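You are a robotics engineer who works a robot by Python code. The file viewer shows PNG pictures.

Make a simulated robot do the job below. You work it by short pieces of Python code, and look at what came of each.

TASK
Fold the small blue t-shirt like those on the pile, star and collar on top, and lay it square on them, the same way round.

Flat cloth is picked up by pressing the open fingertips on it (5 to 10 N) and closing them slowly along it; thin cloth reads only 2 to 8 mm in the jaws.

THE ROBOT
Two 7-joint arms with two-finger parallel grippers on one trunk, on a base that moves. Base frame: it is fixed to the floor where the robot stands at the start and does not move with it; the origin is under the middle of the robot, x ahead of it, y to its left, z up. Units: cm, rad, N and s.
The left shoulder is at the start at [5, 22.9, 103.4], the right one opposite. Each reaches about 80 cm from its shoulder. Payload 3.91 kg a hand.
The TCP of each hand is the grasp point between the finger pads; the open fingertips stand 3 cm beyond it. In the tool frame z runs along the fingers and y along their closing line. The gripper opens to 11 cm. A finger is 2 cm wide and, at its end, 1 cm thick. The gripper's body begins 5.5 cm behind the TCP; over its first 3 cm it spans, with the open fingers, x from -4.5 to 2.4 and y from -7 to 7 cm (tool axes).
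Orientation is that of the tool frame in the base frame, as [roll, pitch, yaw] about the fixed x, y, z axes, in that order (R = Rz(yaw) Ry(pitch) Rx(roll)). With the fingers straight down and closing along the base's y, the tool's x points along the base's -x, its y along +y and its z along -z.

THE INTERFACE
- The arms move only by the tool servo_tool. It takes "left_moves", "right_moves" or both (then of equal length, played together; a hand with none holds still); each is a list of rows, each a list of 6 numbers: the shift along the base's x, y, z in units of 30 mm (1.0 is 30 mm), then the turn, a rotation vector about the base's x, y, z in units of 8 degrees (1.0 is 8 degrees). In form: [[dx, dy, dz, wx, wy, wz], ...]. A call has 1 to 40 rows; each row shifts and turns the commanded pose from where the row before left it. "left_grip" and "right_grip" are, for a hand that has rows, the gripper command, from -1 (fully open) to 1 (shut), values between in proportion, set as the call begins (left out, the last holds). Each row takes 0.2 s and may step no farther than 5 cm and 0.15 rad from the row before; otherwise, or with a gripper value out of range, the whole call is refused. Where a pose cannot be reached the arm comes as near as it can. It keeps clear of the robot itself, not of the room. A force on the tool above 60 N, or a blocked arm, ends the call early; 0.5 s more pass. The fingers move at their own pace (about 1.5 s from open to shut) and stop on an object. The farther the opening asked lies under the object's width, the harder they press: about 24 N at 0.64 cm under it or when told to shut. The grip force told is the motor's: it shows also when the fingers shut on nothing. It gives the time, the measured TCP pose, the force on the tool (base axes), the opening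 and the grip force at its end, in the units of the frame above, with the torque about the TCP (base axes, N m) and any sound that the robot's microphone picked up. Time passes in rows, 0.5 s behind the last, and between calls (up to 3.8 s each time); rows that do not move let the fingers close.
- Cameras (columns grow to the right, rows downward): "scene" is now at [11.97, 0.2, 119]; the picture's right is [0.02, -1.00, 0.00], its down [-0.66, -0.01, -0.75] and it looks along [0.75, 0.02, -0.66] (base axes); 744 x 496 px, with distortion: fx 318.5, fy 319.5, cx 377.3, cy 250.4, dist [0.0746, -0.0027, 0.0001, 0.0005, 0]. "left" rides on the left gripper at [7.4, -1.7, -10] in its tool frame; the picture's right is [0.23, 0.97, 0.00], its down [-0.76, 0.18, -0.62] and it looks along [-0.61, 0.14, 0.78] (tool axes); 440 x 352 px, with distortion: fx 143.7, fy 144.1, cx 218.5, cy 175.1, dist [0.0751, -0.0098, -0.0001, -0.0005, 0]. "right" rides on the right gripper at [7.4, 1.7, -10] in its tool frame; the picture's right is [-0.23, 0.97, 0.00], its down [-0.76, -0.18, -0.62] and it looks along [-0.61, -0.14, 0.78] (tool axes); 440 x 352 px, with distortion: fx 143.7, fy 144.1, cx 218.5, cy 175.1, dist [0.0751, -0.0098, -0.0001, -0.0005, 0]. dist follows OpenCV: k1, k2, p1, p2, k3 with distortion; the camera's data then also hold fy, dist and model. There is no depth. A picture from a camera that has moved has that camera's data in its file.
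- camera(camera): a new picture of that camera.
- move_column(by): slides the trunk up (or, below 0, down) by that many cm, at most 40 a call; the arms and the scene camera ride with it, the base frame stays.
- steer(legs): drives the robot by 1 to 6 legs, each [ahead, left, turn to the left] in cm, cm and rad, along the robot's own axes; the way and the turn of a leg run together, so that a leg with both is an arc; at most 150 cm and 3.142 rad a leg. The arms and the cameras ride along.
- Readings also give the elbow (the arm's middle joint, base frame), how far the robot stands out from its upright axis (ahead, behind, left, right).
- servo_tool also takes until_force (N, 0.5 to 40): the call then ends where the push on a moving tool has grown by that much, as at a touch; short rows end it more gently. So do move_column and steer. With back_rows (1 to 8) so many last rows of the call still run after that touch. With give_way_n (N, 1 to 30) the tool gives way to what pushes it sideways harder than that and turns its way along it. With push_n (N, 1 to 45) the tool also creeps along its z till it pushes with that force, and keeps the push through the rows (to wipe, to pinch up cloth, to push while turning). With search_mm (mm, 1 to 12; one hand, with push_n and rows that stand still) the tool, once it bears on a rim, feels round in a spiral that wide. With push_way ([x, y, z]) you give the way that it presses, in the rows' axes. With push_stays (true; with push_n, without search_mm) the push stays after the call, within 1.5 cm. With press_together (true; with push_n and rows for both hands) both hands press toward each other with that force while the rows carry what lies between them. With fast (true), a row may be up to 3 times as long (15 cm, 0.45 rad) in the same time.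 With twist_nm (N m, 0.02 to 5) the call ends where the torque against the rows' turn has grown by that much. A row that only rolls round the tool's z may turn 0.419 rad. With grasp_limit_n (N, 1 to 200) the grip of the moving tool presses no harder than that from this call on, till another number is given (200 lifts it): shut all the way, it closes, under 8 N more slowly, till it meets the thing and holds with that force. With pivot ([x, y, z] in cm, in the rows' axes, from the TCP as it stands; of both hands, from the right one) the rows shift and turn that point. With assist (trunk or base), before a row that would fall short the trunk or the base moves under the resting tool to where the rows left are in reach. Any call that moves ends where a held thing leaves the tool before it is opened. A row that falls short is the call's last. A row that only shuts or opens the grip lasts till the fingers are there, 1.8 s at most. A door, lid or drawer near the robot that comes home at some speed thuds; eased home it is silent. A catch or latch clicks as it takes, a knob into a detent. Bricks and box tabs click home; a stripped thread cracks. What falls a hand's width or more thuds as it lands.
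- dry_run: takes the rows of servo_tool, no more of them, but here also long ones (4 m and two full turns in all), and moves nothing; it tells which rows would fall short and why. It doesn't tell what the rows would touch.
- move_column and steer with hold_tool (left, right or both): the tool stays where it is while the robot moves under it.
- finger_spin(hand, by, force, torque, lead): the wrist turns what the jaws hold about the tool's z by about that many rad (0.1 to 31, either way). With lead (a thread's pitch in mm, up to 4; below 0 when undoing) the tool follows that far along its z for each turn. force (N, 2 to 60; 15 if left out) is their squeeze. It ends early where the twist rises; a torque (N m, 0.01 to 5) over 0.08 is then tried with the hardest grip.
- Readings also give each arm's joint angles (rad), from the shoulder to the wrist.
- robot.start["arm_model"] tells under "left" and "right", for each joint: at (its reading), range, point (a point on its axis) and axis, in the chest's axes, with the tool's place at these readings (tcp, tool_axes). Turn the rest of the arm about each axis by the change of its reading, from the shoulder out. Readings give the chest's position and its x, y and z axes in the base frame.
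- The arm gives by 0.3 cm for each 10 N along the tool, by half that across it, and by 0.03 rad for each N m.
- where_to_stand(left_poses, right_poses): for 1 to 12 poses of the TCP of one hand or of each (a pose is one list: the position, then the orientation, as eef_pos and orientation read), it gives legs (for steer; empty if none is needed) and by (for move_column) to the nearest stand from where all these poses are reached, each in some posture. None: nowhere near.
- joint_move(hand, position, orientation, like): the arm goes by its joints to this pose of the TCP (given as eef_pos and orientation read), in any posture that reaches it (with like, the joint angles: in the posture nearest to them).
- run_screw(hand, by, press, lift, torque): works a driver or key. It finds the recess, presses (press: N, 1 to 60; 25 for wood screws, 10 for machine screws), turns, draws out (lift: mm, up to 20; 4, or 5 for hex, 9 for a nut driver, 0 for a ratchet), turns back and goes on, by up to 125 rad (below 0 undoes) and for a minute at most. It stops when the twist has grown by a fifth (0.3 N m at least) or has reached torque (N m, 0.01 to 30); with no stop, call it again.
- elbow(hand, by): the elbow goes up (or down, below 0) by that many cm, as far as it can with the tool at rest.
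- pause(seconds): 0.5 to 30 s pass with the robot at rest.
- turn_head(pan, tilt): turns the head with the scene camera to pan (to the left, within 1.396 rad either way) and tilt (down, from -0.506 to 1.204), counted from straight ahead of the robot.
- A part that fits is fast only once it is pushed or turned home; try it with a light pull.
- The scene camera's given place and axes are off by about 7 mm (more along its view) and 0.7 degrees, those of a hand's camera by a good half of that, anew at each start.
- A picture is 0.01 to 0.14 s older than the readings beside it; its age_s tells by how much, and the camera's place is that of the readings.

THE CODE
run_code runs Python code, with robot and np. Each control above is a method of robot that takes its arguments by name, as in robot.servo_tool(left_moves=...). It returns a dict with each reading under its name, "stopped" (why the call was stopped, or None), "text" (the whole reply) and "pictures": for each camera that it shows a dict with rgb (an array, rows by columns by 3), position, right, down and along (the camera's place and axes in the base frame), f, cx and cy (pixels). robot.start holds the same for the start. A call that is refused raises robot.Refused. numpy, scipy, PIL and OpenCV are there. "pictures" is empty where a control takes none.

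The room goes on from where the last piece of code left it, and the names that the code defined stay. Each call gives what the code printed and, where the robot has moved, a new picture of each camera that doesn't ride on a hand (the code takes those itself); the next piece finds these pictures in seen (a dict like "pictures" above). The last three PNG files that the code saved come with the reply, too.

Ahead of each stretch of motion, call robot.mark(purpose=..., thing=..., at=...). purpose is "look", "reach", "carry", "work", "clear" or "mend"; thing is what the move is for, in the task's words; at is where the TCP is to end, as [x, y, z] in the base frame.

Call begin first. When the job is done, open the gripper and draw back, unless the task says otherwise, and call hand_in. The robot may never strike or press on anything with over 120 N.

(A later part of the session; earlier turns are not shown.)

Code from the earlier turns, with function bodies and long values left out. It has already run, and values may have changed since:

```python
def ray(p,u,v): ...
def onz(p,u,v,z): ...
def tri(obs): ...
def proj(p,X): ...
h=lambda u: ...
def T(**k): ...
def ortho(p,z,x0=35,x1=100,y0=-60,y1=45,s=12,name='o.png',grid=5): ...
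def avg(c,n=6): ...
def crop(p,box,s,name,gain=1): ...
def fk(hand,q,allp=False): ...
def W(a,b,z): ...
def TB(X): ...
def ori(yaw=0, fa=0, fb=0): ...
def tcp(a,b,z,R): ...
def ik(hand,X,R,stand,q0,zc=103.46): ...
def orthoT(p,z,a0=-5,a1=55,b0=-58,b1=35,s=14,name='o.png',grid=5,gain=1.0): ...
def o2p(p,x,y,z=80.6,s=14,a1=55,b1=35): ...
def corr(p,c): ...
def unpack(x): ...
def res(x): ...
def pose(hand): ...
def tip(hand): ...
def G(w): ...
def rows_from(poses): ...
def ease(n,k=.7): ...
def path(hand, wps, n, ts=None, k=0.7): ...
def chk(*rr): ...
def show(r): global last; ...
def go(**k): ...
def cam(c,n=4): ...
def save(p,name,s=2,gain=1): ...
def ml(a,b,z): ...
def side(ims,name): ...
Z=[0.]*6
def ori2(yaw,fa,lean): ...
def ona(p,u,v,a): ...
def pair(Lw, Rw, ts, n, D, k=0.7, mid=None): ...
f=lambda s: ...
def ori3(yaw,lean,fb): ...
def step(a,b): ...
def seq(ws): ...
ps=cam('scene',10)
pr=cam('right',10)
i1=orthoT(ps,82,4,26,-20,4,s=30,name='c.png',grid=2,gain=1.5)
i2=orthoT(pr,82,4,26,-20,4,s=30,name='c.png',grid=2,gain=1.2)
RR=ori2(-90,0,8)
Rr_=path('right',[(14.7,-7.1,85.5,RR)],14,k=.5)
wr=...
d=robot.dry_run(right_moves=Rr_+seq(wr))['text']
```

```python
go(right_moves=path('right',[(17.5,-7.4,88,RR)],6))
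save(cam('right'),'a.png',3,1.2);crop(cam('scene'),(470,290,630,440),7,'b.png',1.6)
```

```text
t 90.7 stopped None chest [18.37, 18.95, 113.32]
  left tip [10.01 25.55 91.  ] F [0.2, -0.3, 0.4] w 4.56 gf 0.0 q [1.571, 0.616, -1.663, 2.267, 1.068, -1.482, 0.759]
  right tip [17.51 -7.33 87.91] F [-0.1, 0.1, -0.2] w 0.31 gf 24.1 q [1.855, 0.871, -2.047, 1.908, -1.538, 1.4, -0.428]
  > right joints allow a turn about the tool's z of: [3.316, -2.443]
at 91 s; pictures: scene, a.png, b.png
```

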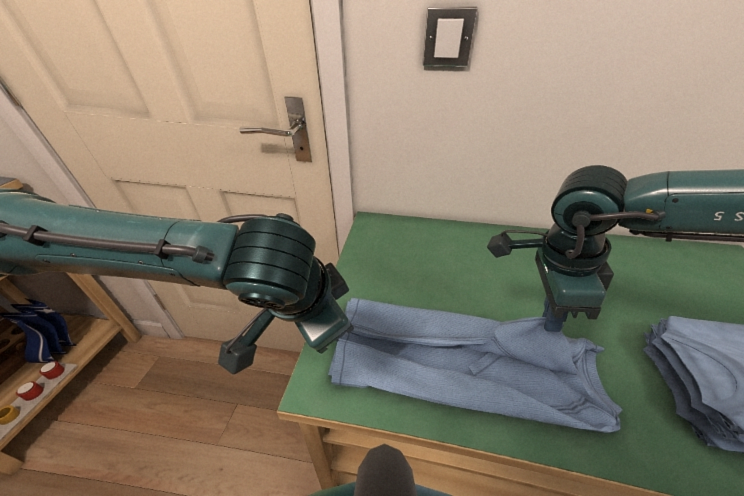

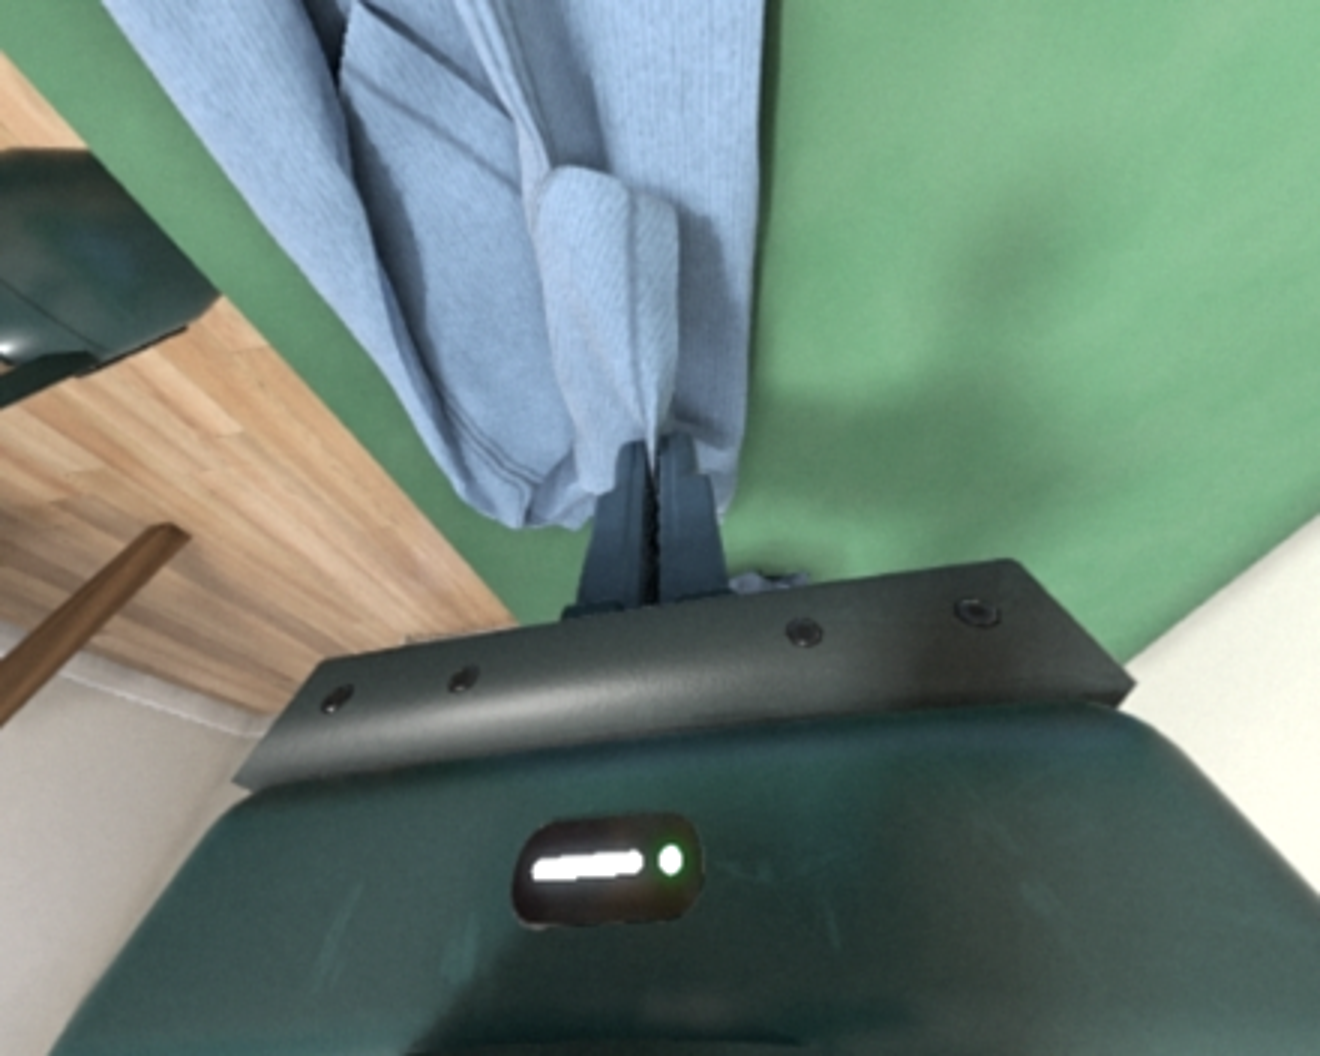

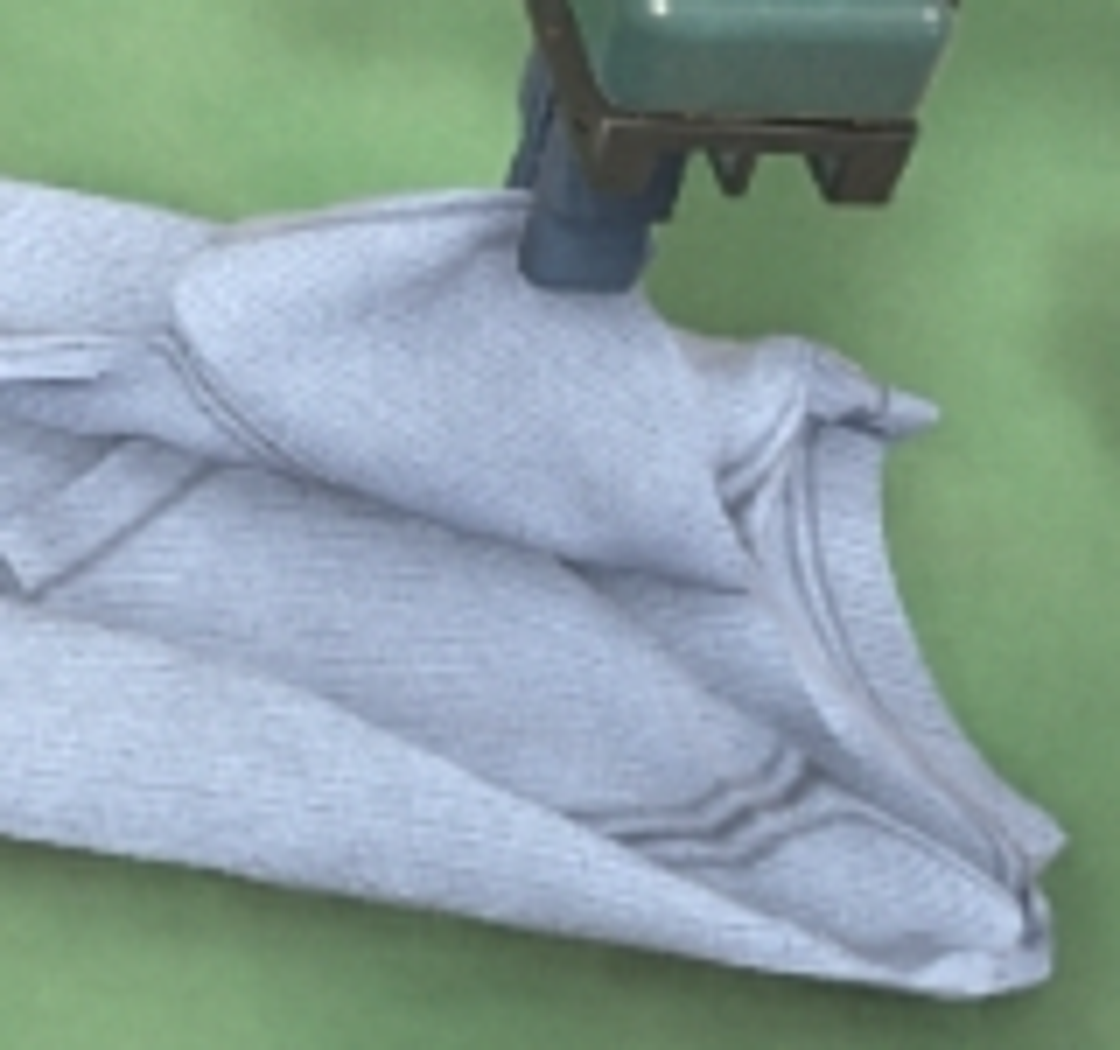

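```python
go(right_moves=path('right',[(21.5,-7.6,93,RR),(27,-7.8,94.6,RR)],9))
save(cam('right'),'a.png',3,1.2);ps=cam('scene');crop(ps,(440,250,630,440),6,'b.png',1.6);orthoT(ps,80.6,-3,35,-30,35,s=20,name='c.png',gain=1.3)
```

```text
t 92.9 stopped None chest [18.38, 18.94, 113.38]
  left tip [10.01 25.54 91.  ] F [0.2, -0.3, 0.3] w 4.56 gf 0.1 q [1.569, 0.614, -1.665, 2.265, 1.065, -1.48, 0.761]
  right tip [26.93 -7.86 94.56] F [-0.1, 0.3, -0.5] w 0.31 gf 23.9 q [1.899, 0.728, -1.974, 1.487, -1.405, 1.515, -0.721]
  > right joints allow a turn about the tool's z of: [3.84, -2.269]
at 93 s; pictures: scene, a.png, b.png, c.png
```

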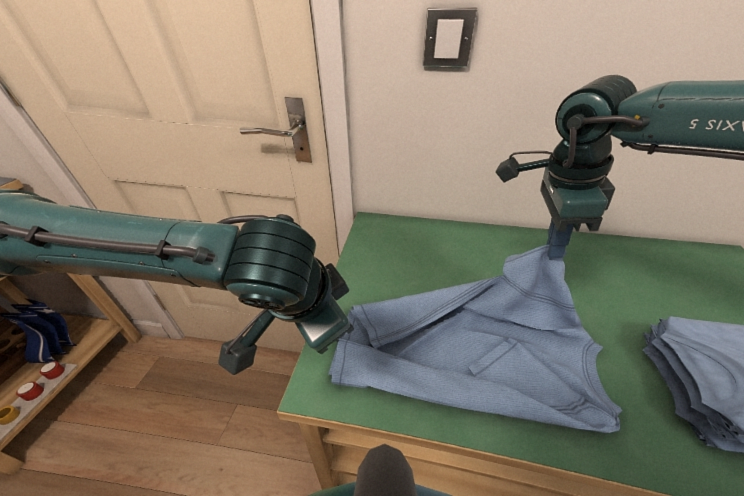

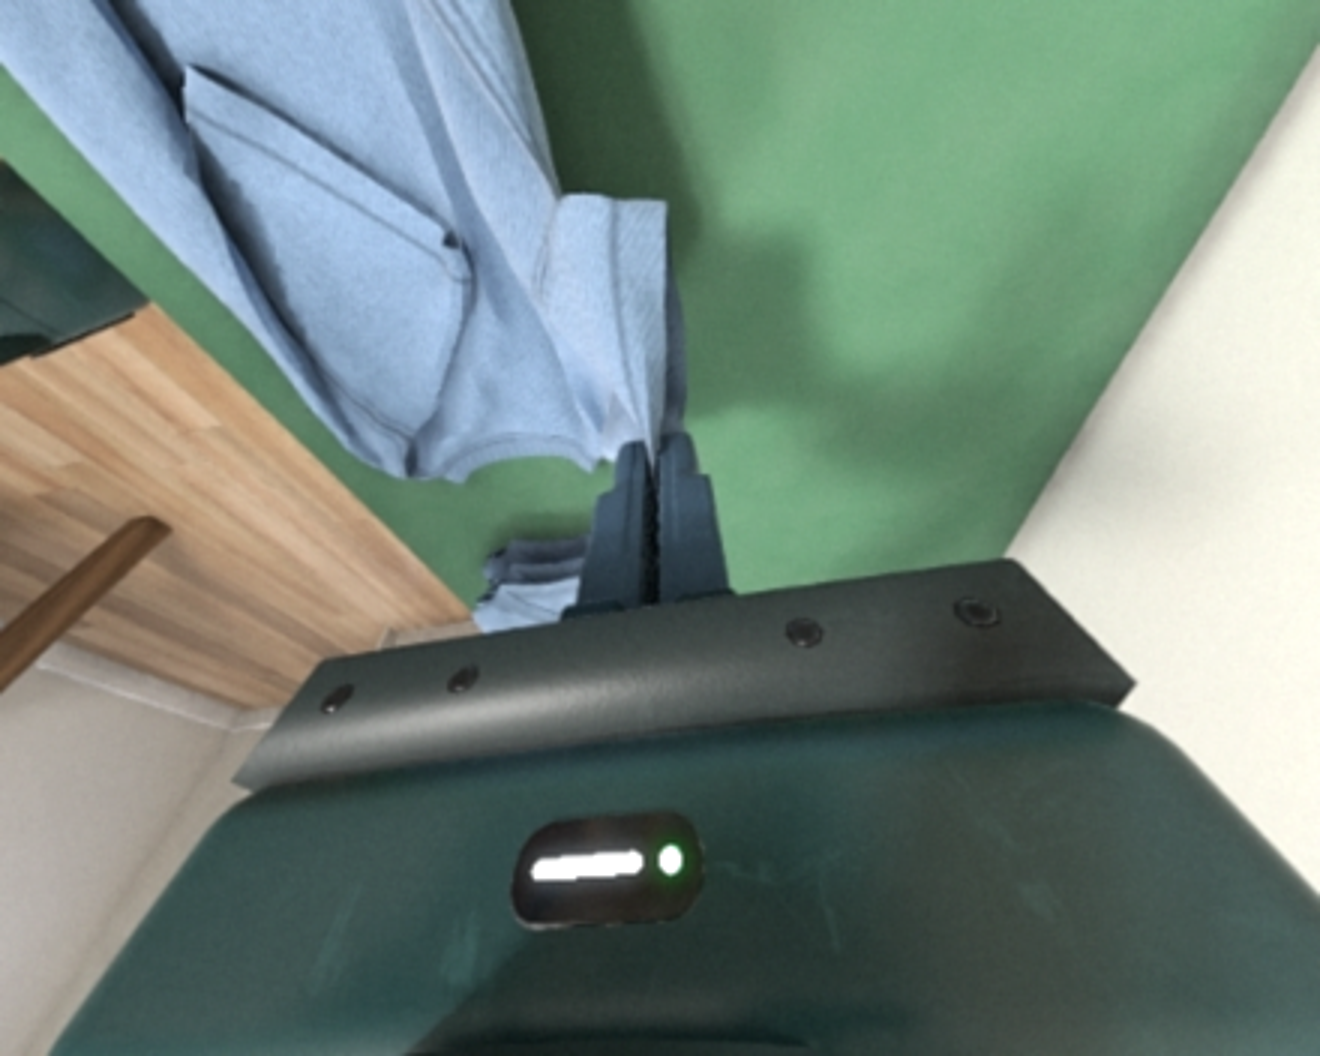

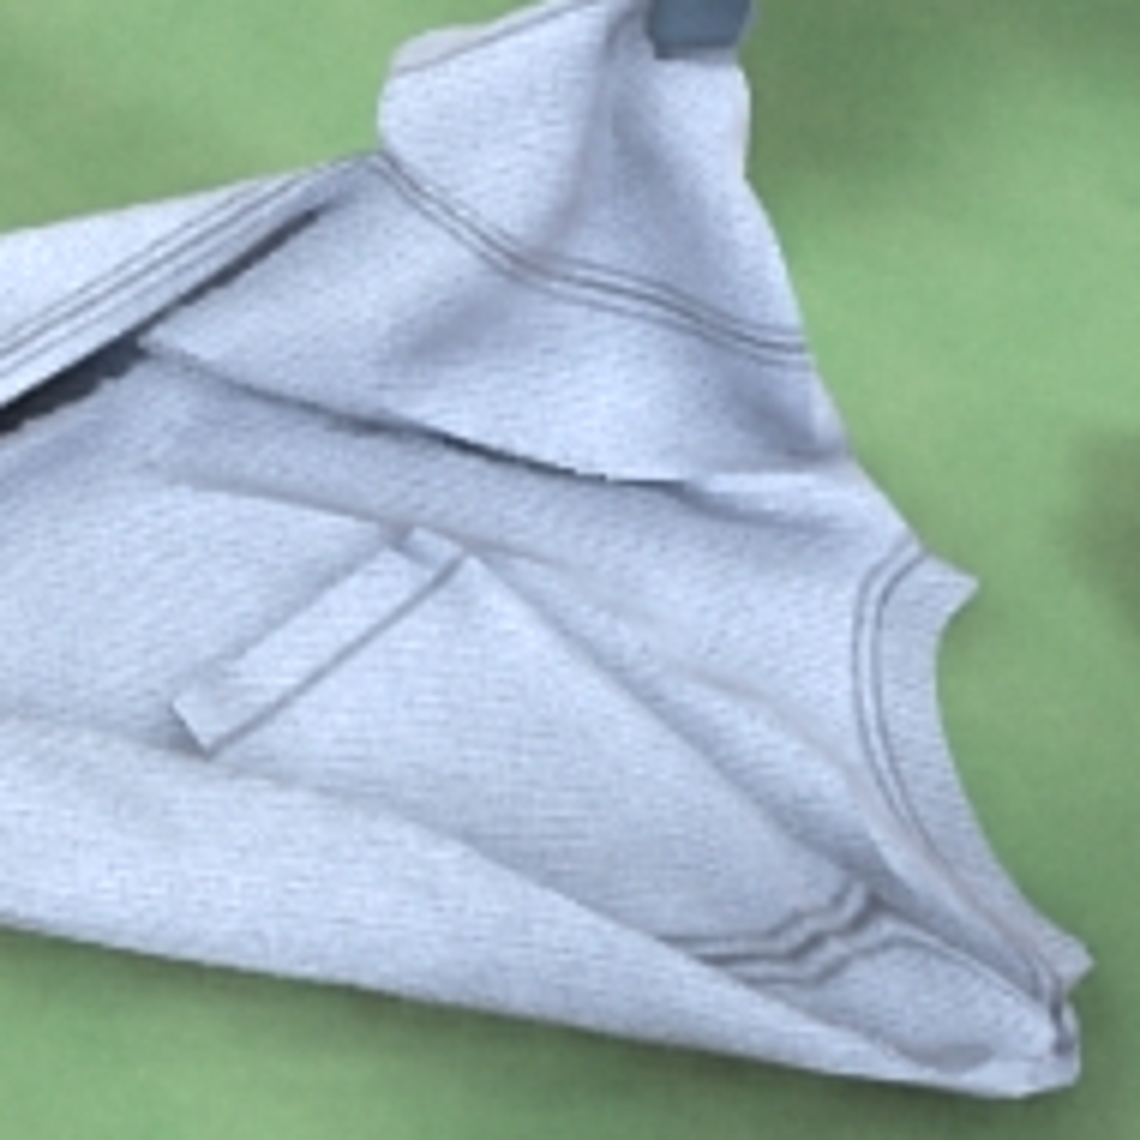

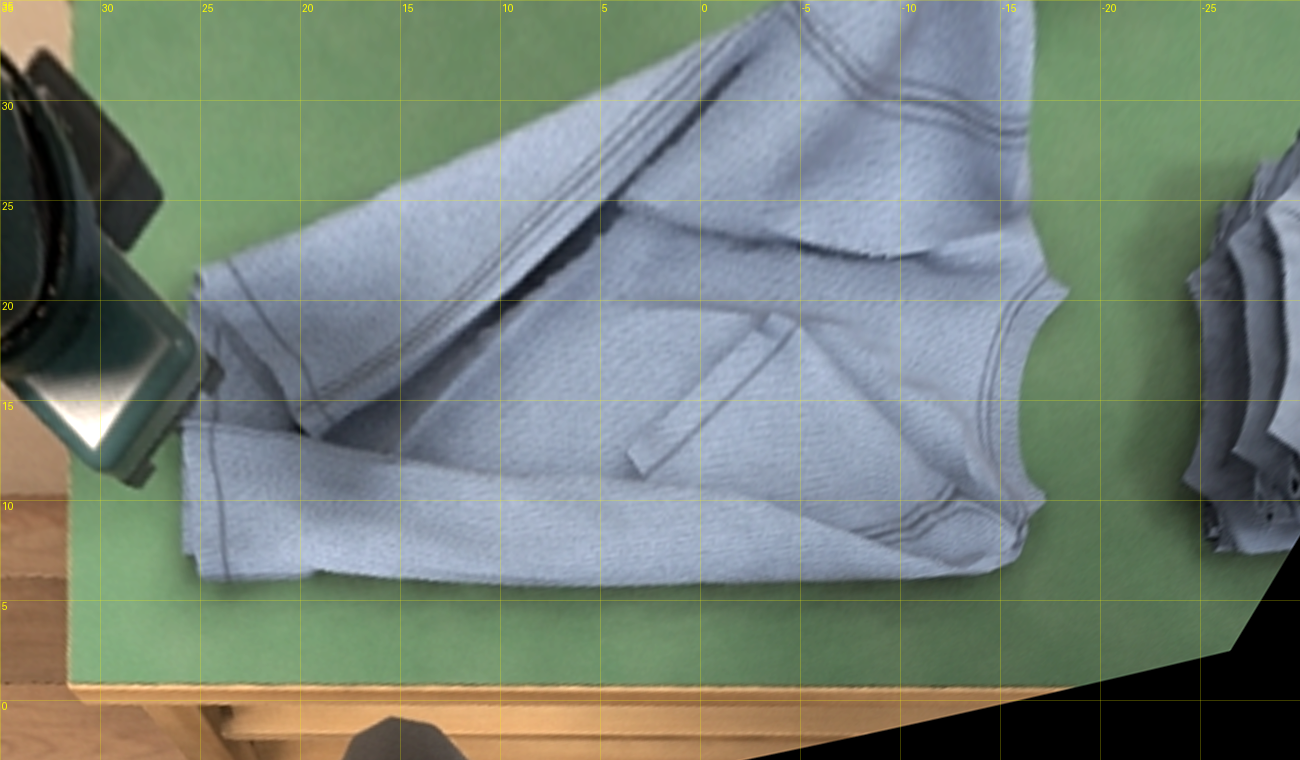

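```python
pl=cam('left',8)
i1=orthoT(pl,81.1,6,28,8,30,s=30,name='a.png',grid=2,gain=1.4);i2=orthoT(cam('scene',8),81.1,6,28,8,30,s=30,name='a.png',grid=2,gain=1.5);side([i1,i2],'a.png')
save(pl,'b.png',3,1.2)
```

```text
at 93 s; pictures: a.png, b.png
```

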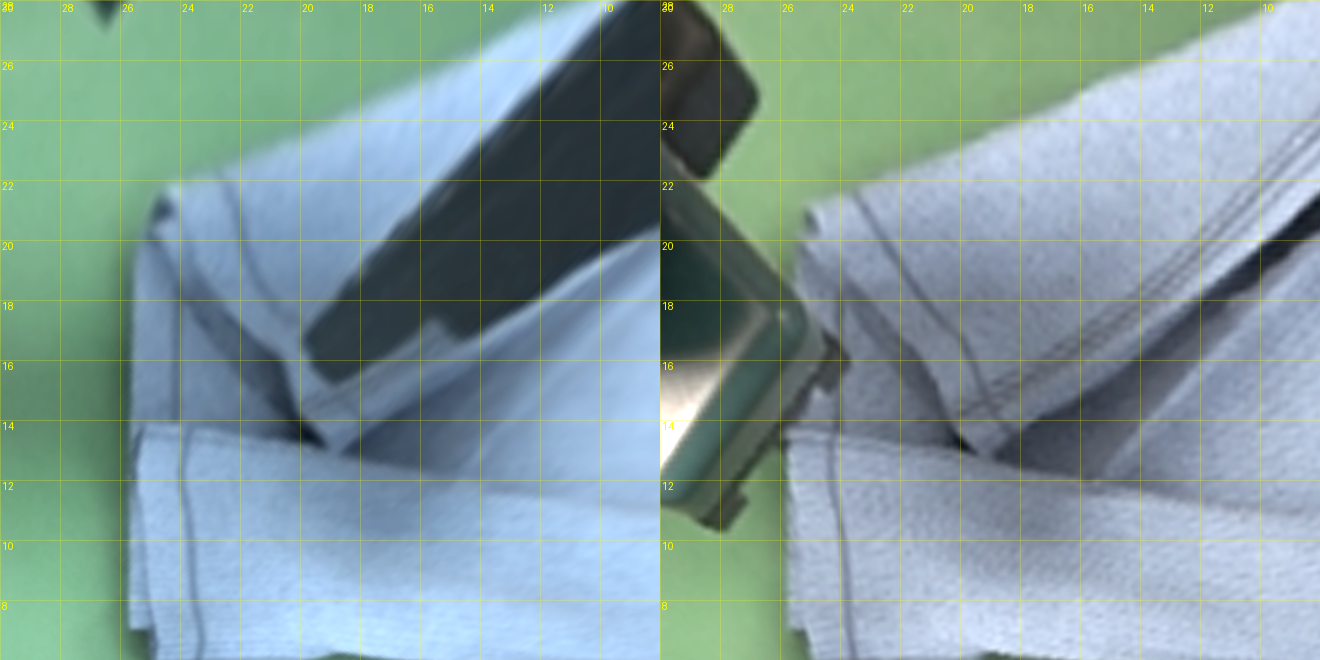

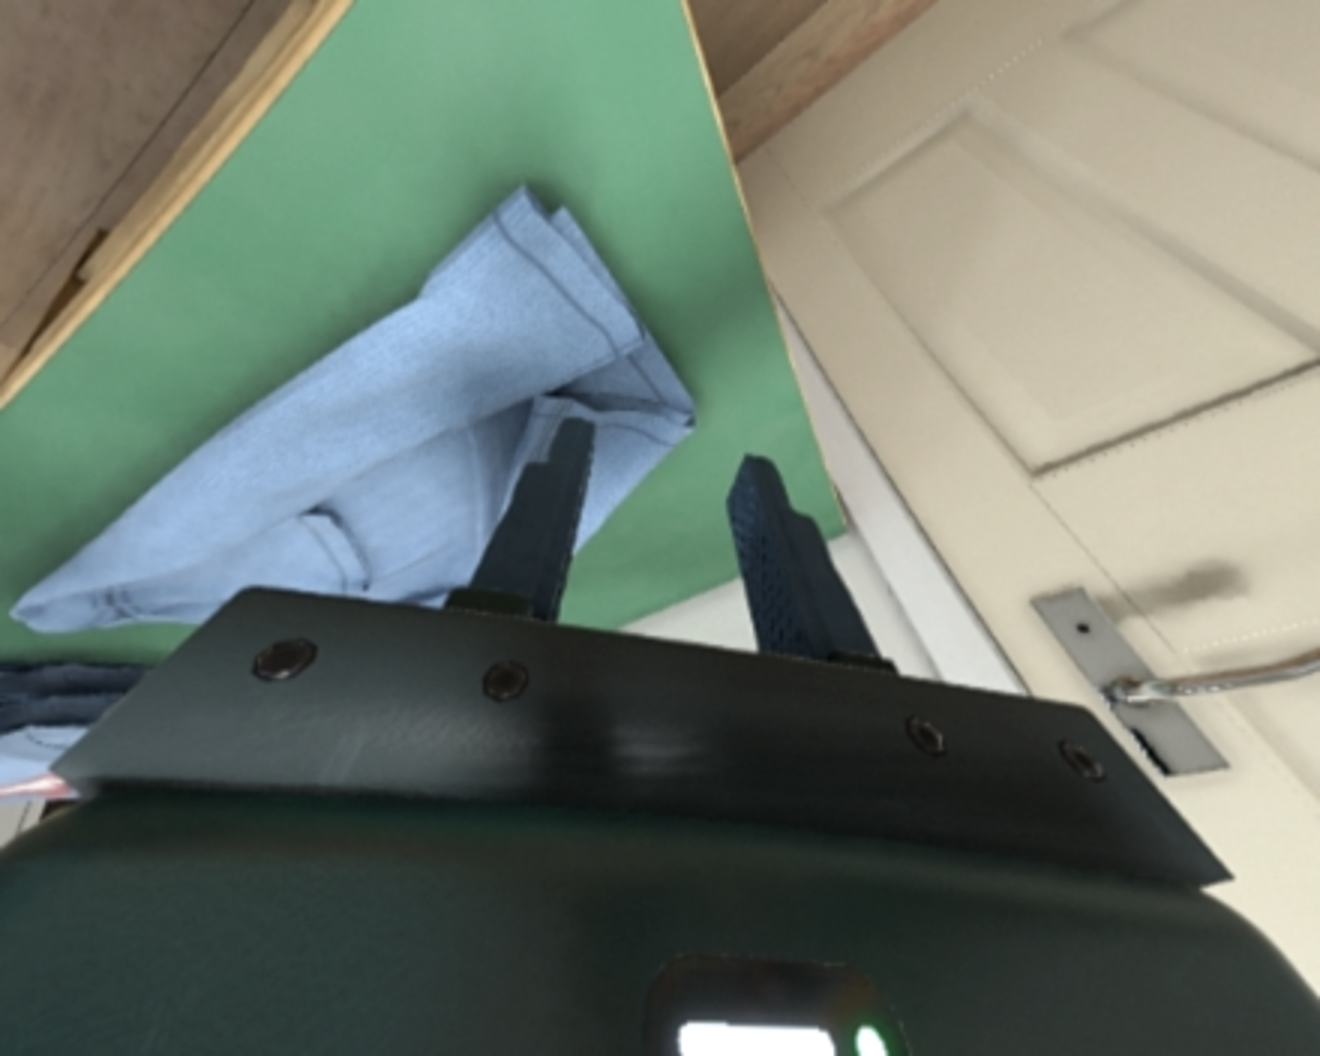

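```python
RL=ori2(-58,0,0)
robot.mark(purpose='mend',thing='small blue t-shirt, hem corner',at=ml(15.4,18.8,83.4))
go(left_moves=path('left',[(14.9,19.4,85,RL),(15.4,18.8,82.3,RL)],9,ts=[.7,1]),left_grip=G(3.0))
go(left_moves=[Z]*7,push_n=5.5,push_way=[0,0,-1])
crop(cam('left'),(130,90,310,230),6,'a.png',1.3)
```

```text
t 95.3 stopped None chest [18.38, 18.94, 113.48]
  left tip [15.39 18.78 82.32] F [0.1, -0.2, 0.1] w 3.05 gf 0.1 q [1.431, 0.246, -1.682, 1.539, 1.443, -1.424, 0.148]
  right tip [26.93 -7.85 94.56] F [0.0, 0.3, -0.3] w 0.31 gf 23.8 q [1.897, 0.726, -1.976, 1.487, -1.407, 1.513, -0.721]
  > left joints allow a turn about the tool's z of: [3.142, -2.793]
t 97.0 stopped None chest [18.38, 18.94, 113.48]
  left tip [15.43 18.8  80.74] F [0.2, -0.1, 0.3] w 3.05 gf 0.1 q [1.405, 0.241, -1.696, 1.522, 1.419, -1.401, 0.145]
  right tip [26.93 -7.85 94.56] F [0.0, 0.3, -0.3] w 0.31 gf 24.4 q [1.897, 0.726, -1.976, 1.489, -1.407, 1.513, -0.721]
  > left joints allow a turn about the tool's z of: [3.142, -3.142]
at 97 s; pictures: scene, a.png
```

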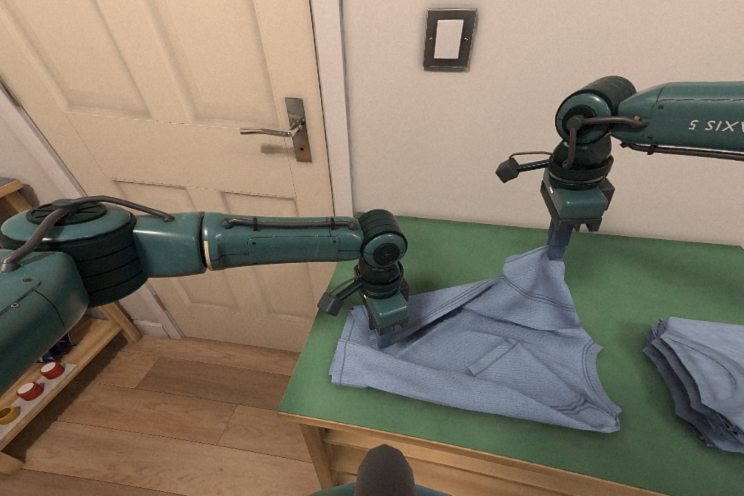

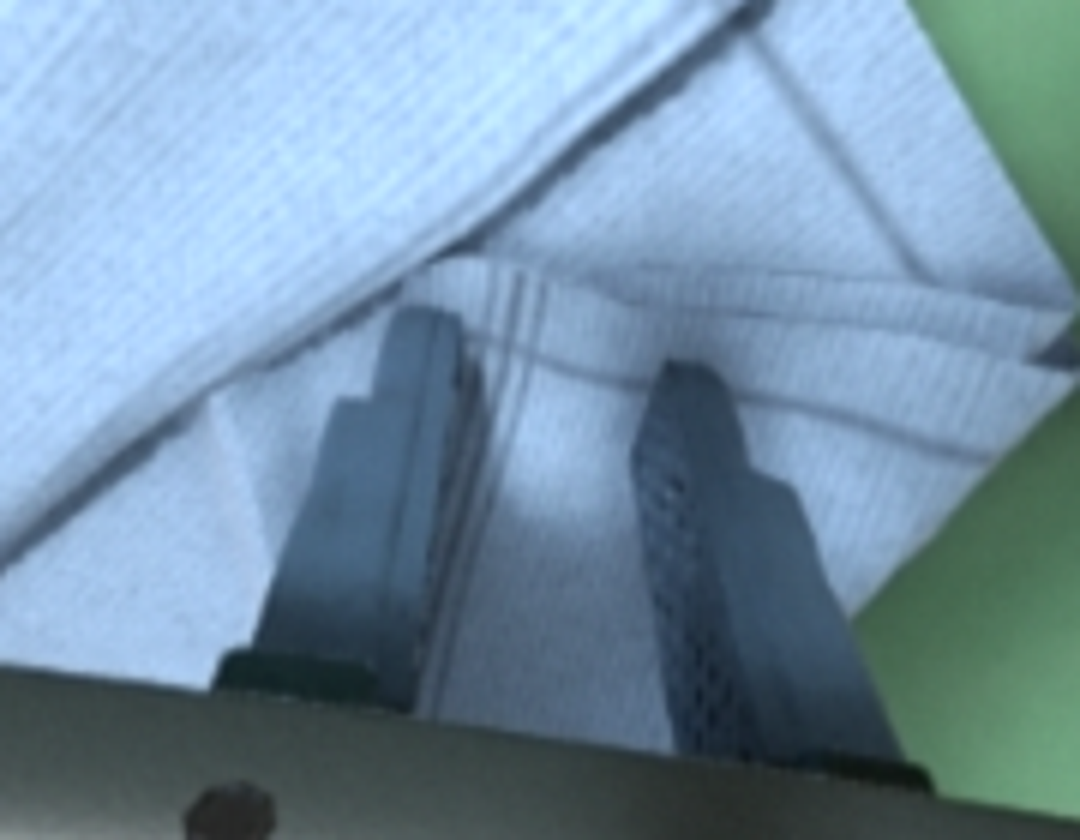

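```python
go(left_moves=[Z]*4,push_n=5.5,push_way=[0,0,-1])
go(left_moves=[Z]*7,left_grip=1,push_n=5.5,push_way=[0,0,-1],grasp_limit_n=24)
crop(cam('left'),(130,90,310,230),6,'a.png',1.3)
```

```text
t 98.0 stopped None chest [18.35, 18.95, 113.49]
  left tip [15.43 18.8  80.38] F [-0.1, 0.9, 5.0] w 3.05 gf 0.0 q [1.398, 0.237, -1.7, 1.517, 1.412, -1.395, 0.143]
  right tip [26.91 -7.85 94.58] F [0.0, 0.3, -0.4] w 0.31 gf 23.7 q [1.897, 0.726, -1.976, 1.489, -1.407, 1.513, -0.721]
  > left joints allow a turn about the tool's z of: [3.142, -3.142]
t 104.4 stopped None chest [18.35, 18.93, 113.48]
  left tip [15.48 18.74 80.37] F [0.5, -0.9, 5.8] w 0.31 gf 4.8 q [1.396, 0.239, -1.698, 1.518, 1.408, -1.391, 0.143]
  right tip [26.9  -7.86 94.58] F [0.0, 0.3, -0.2] w 0.31 gf 23.9 q [1.897, 0.726, -1.976, 1.487, -1.407, 1.513, -0.721]
  > left joints allow a turn about the tool's z of: [3.142, -3.142]
at 104 s; pictures: scene, a.png
```

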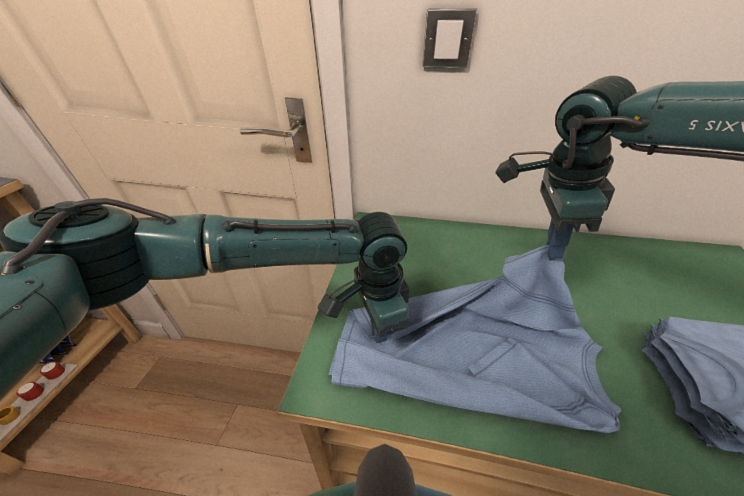

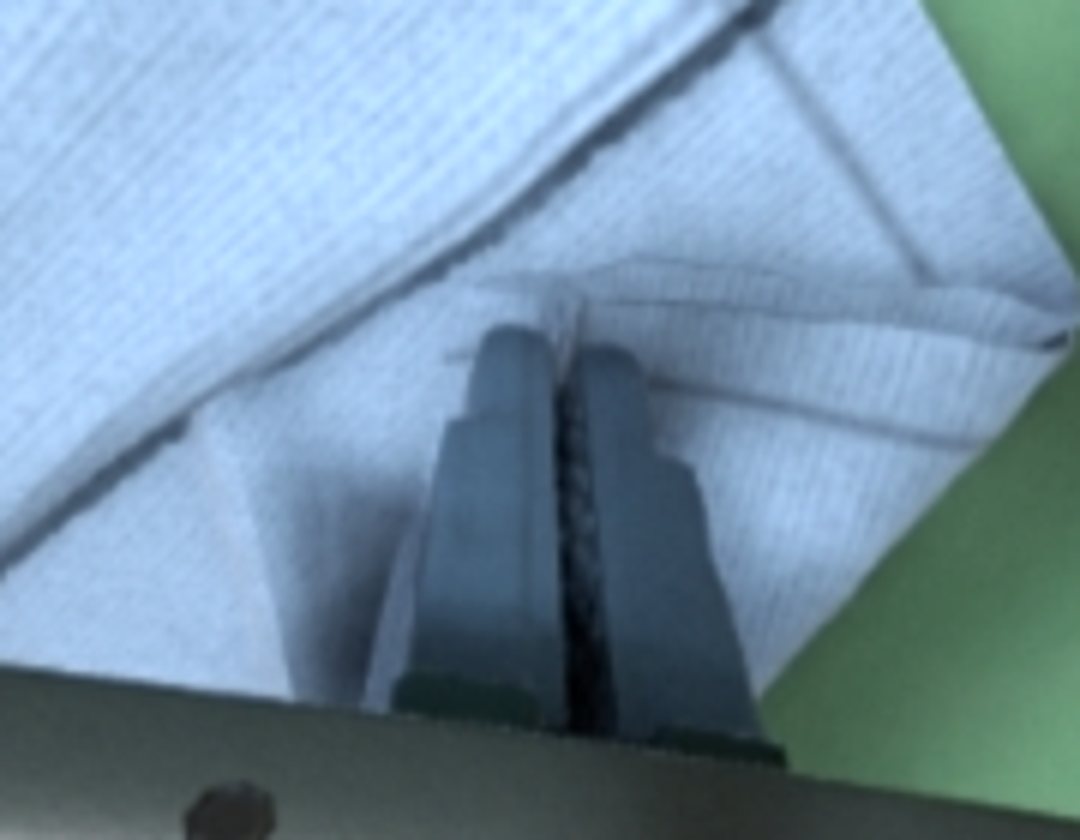

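```python
Lr=path('left',[(19.5,21.3,85.5,ori2(-74,0,0)),(26.5,24,85.6,ori2(-90,0,0))],10,ts=[.5,1])
Rr_=path('right',[(28.5,-7.7,93,RR)],10)
robot.mark(purpose='work',thing='small blue t-shirt, fold the second side',at=ml(17.3,24,84.4))
go(left_moves=Lr,right_moves=Rr_)
save(cam('left'),'a.png',3,1.2);save(cam('right'),'b.png',3,1.2);ps=cam('scene');orthoT(ps,80.6,-3,40,-30,35,s=20,name='c.png',gain=1.3)
```

```text
t 107.4 stopped None chest [18.38, 18.94, 113.48]
  left tip [26.43 24.07 85.37] F [-0.2, -0.6, 0.1] w 0.29 gf 4.2 q [1.471, 0.15, -1.607, 1.025, 1.513, -1.48, -0.843]
  right tip [28.54 -7.79 93.07] F [0.0, 0.3, -0.1] w 0.31 gf 24.5 q [1.854, 0.684, -1.977, 1.405, -1.421, 1.492, -0.756]
  > left joints allow a turn about the tool's z of: [2.094, -3.84]
  > right joints allow a turn about the tool's z of: [3.84, -2.094]
at 108 s; pictures: scene, a.png, b.png, c.png
```

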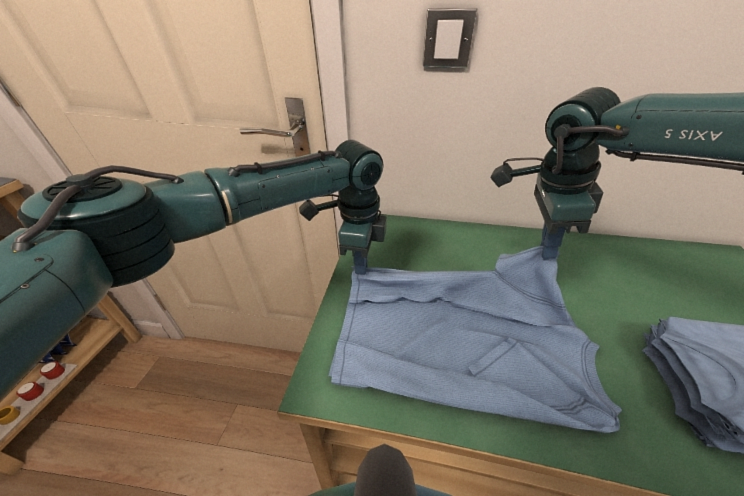

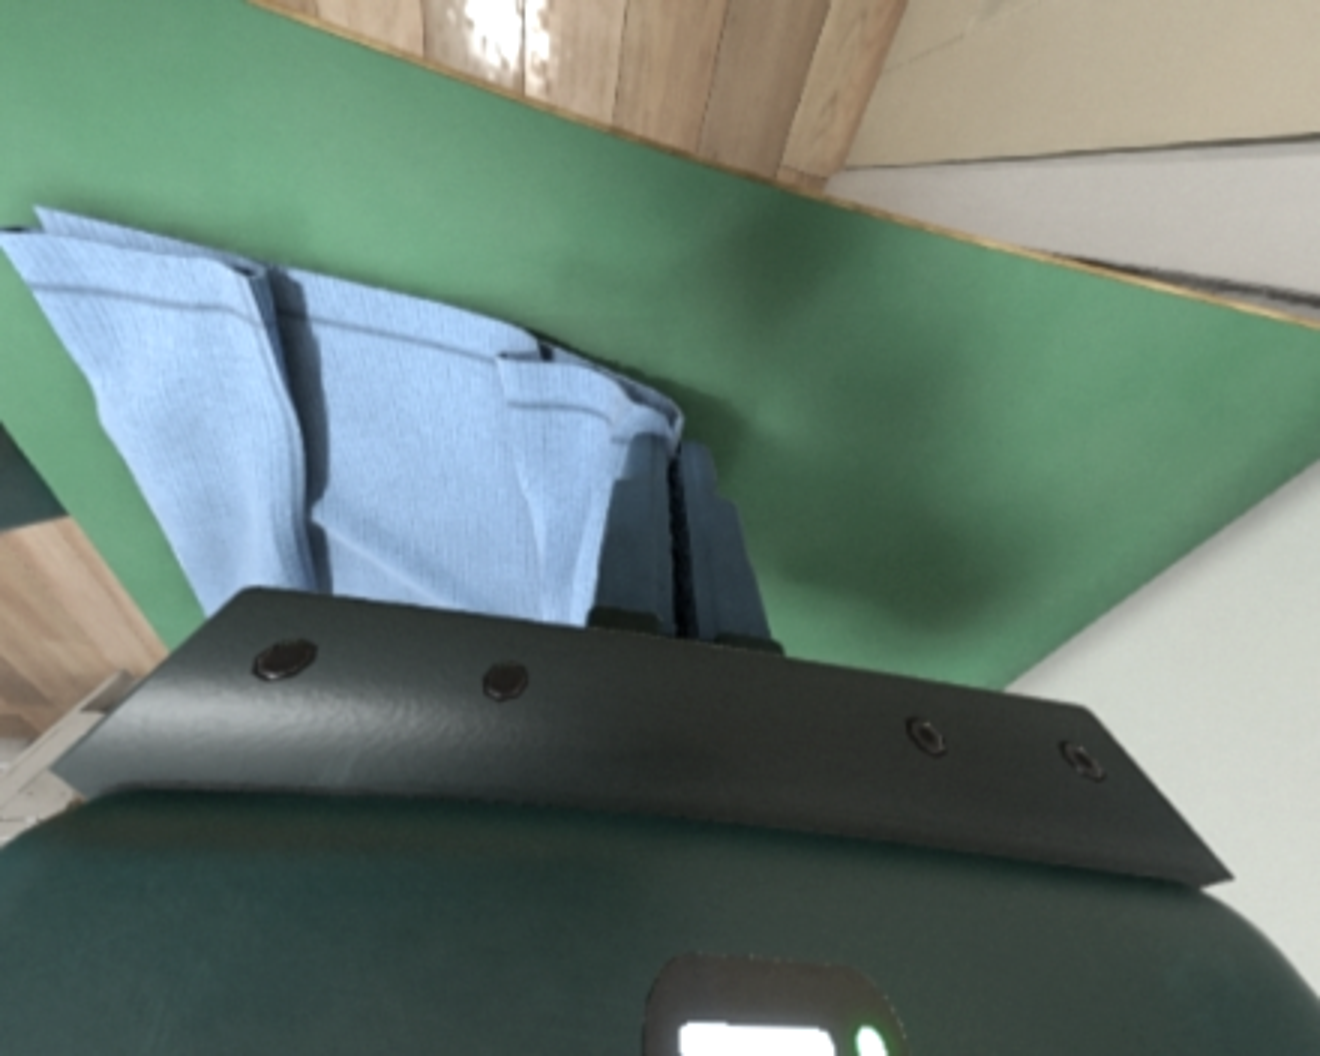

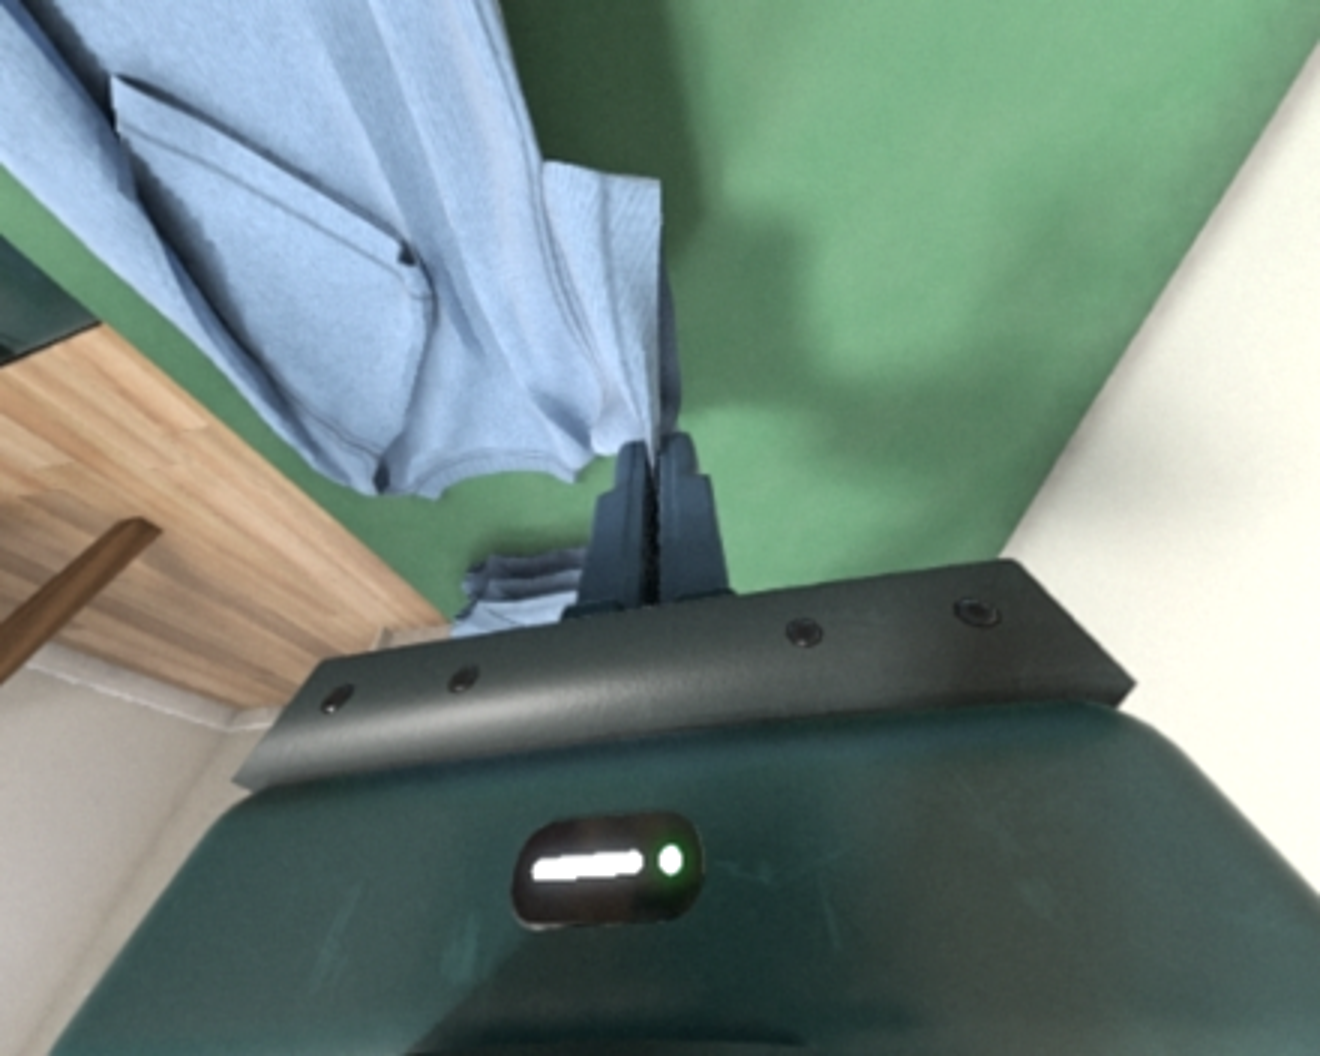

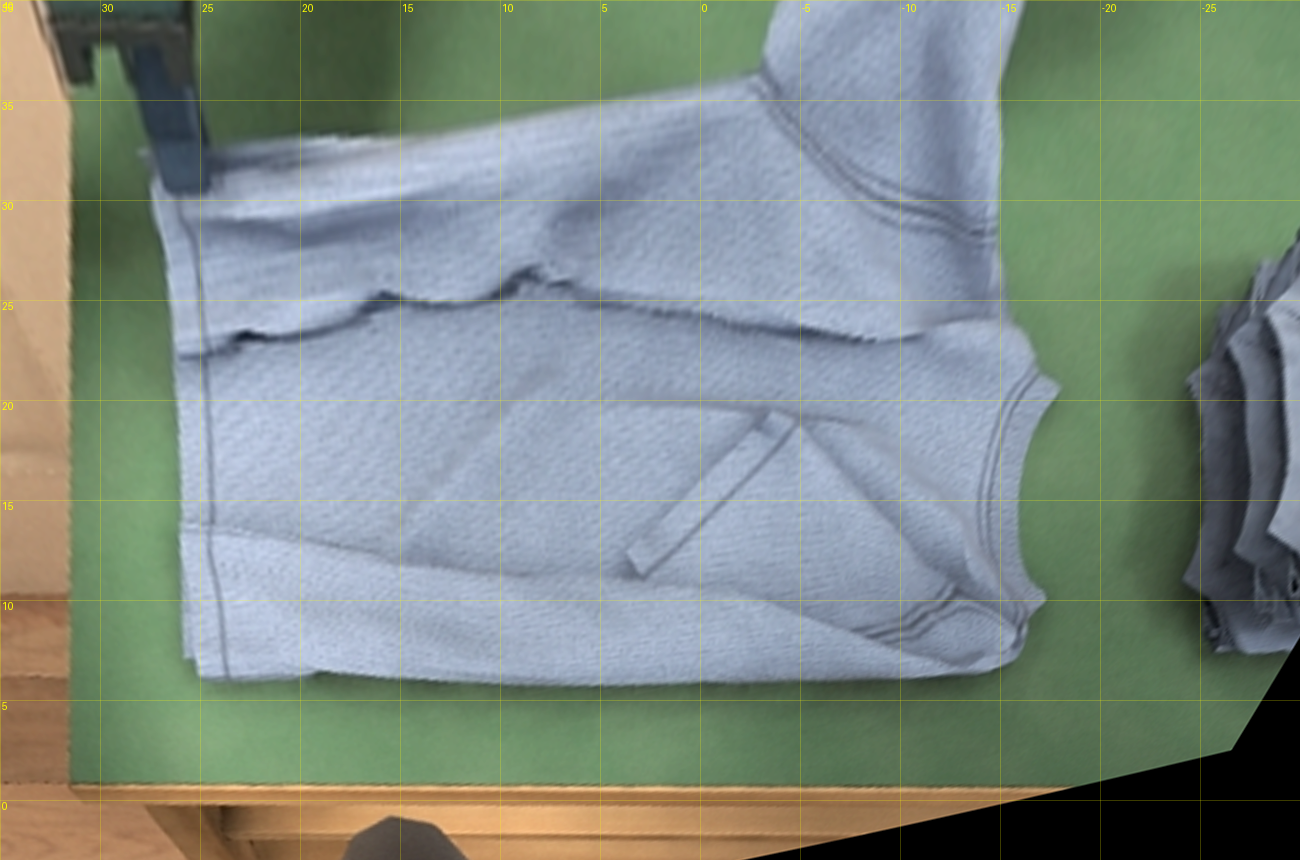

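```python
Lr=path('left',[(23,24,85.8,ori2(-90,12,0)),(20,24,84.2,ori2(-90,24,0)),(18.4,24,82.1,ori2(-90,30,0))],16,ts=[.38,.7,1])
Rr_=path('right',[(22,-8.1,92.8,ori2(-90,13,12)),(15.5,-8.5,88.6,ori2(-90,26,17)),(12.2,-8.7,83.3,ori2(-90,33,20))],16,ts=[.35,.7,1])
chk(Lr,Rr_)
d=robot.dry_run(left_moves=Lr,right_moves=Rr_)['text'];print(d)
if d.startswith('every'):
    go(left_moves=Lr,right_moves=Rr_)
    save(cam('left'),'a.png',3,1.2);pr=cam('right');save(pr,'b.png',3,1.2);ps=cam('scene')
    i1=orthoT(ps,80.8,0,30,-20,30,s=18,name='c.png',gain=1.3);i2=orthoT(pr,80.8,0,30,-20,10,s=18,name='c.png',gain=1.2);side([i1,i2],'c.png')
```

```text
rows 16 max step 1.18 max turn 0.057
rows 16 max step 2.27 max turn 0.06
every row is in reach
t 111.3 stopped None chest [18.39, 18.95, 113.54]
  left tip [18.42 24.01 82.09] F [0.1, -0.4, 0.4] w 0.29 gf 3.7 q [1.433, 0.473, -1.827, 1.915, 0.799, -1.237, -0.073]
  right tip [12.2  -8.66 83.26] F [0.6, 0.5, -0.1] w 0.31 gf 23.4 q [1.662, 0.796, -2.229, 2.374, -2.407, 1.632, 0.417]
  > left joints allow a turn about the tool's z of: [3.491, -4.189]
  > right joints allow a turn about the tool's z of: [3.142, -3.665]
at 111 s; pictures: scene, a.png, b.png, c.png
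```

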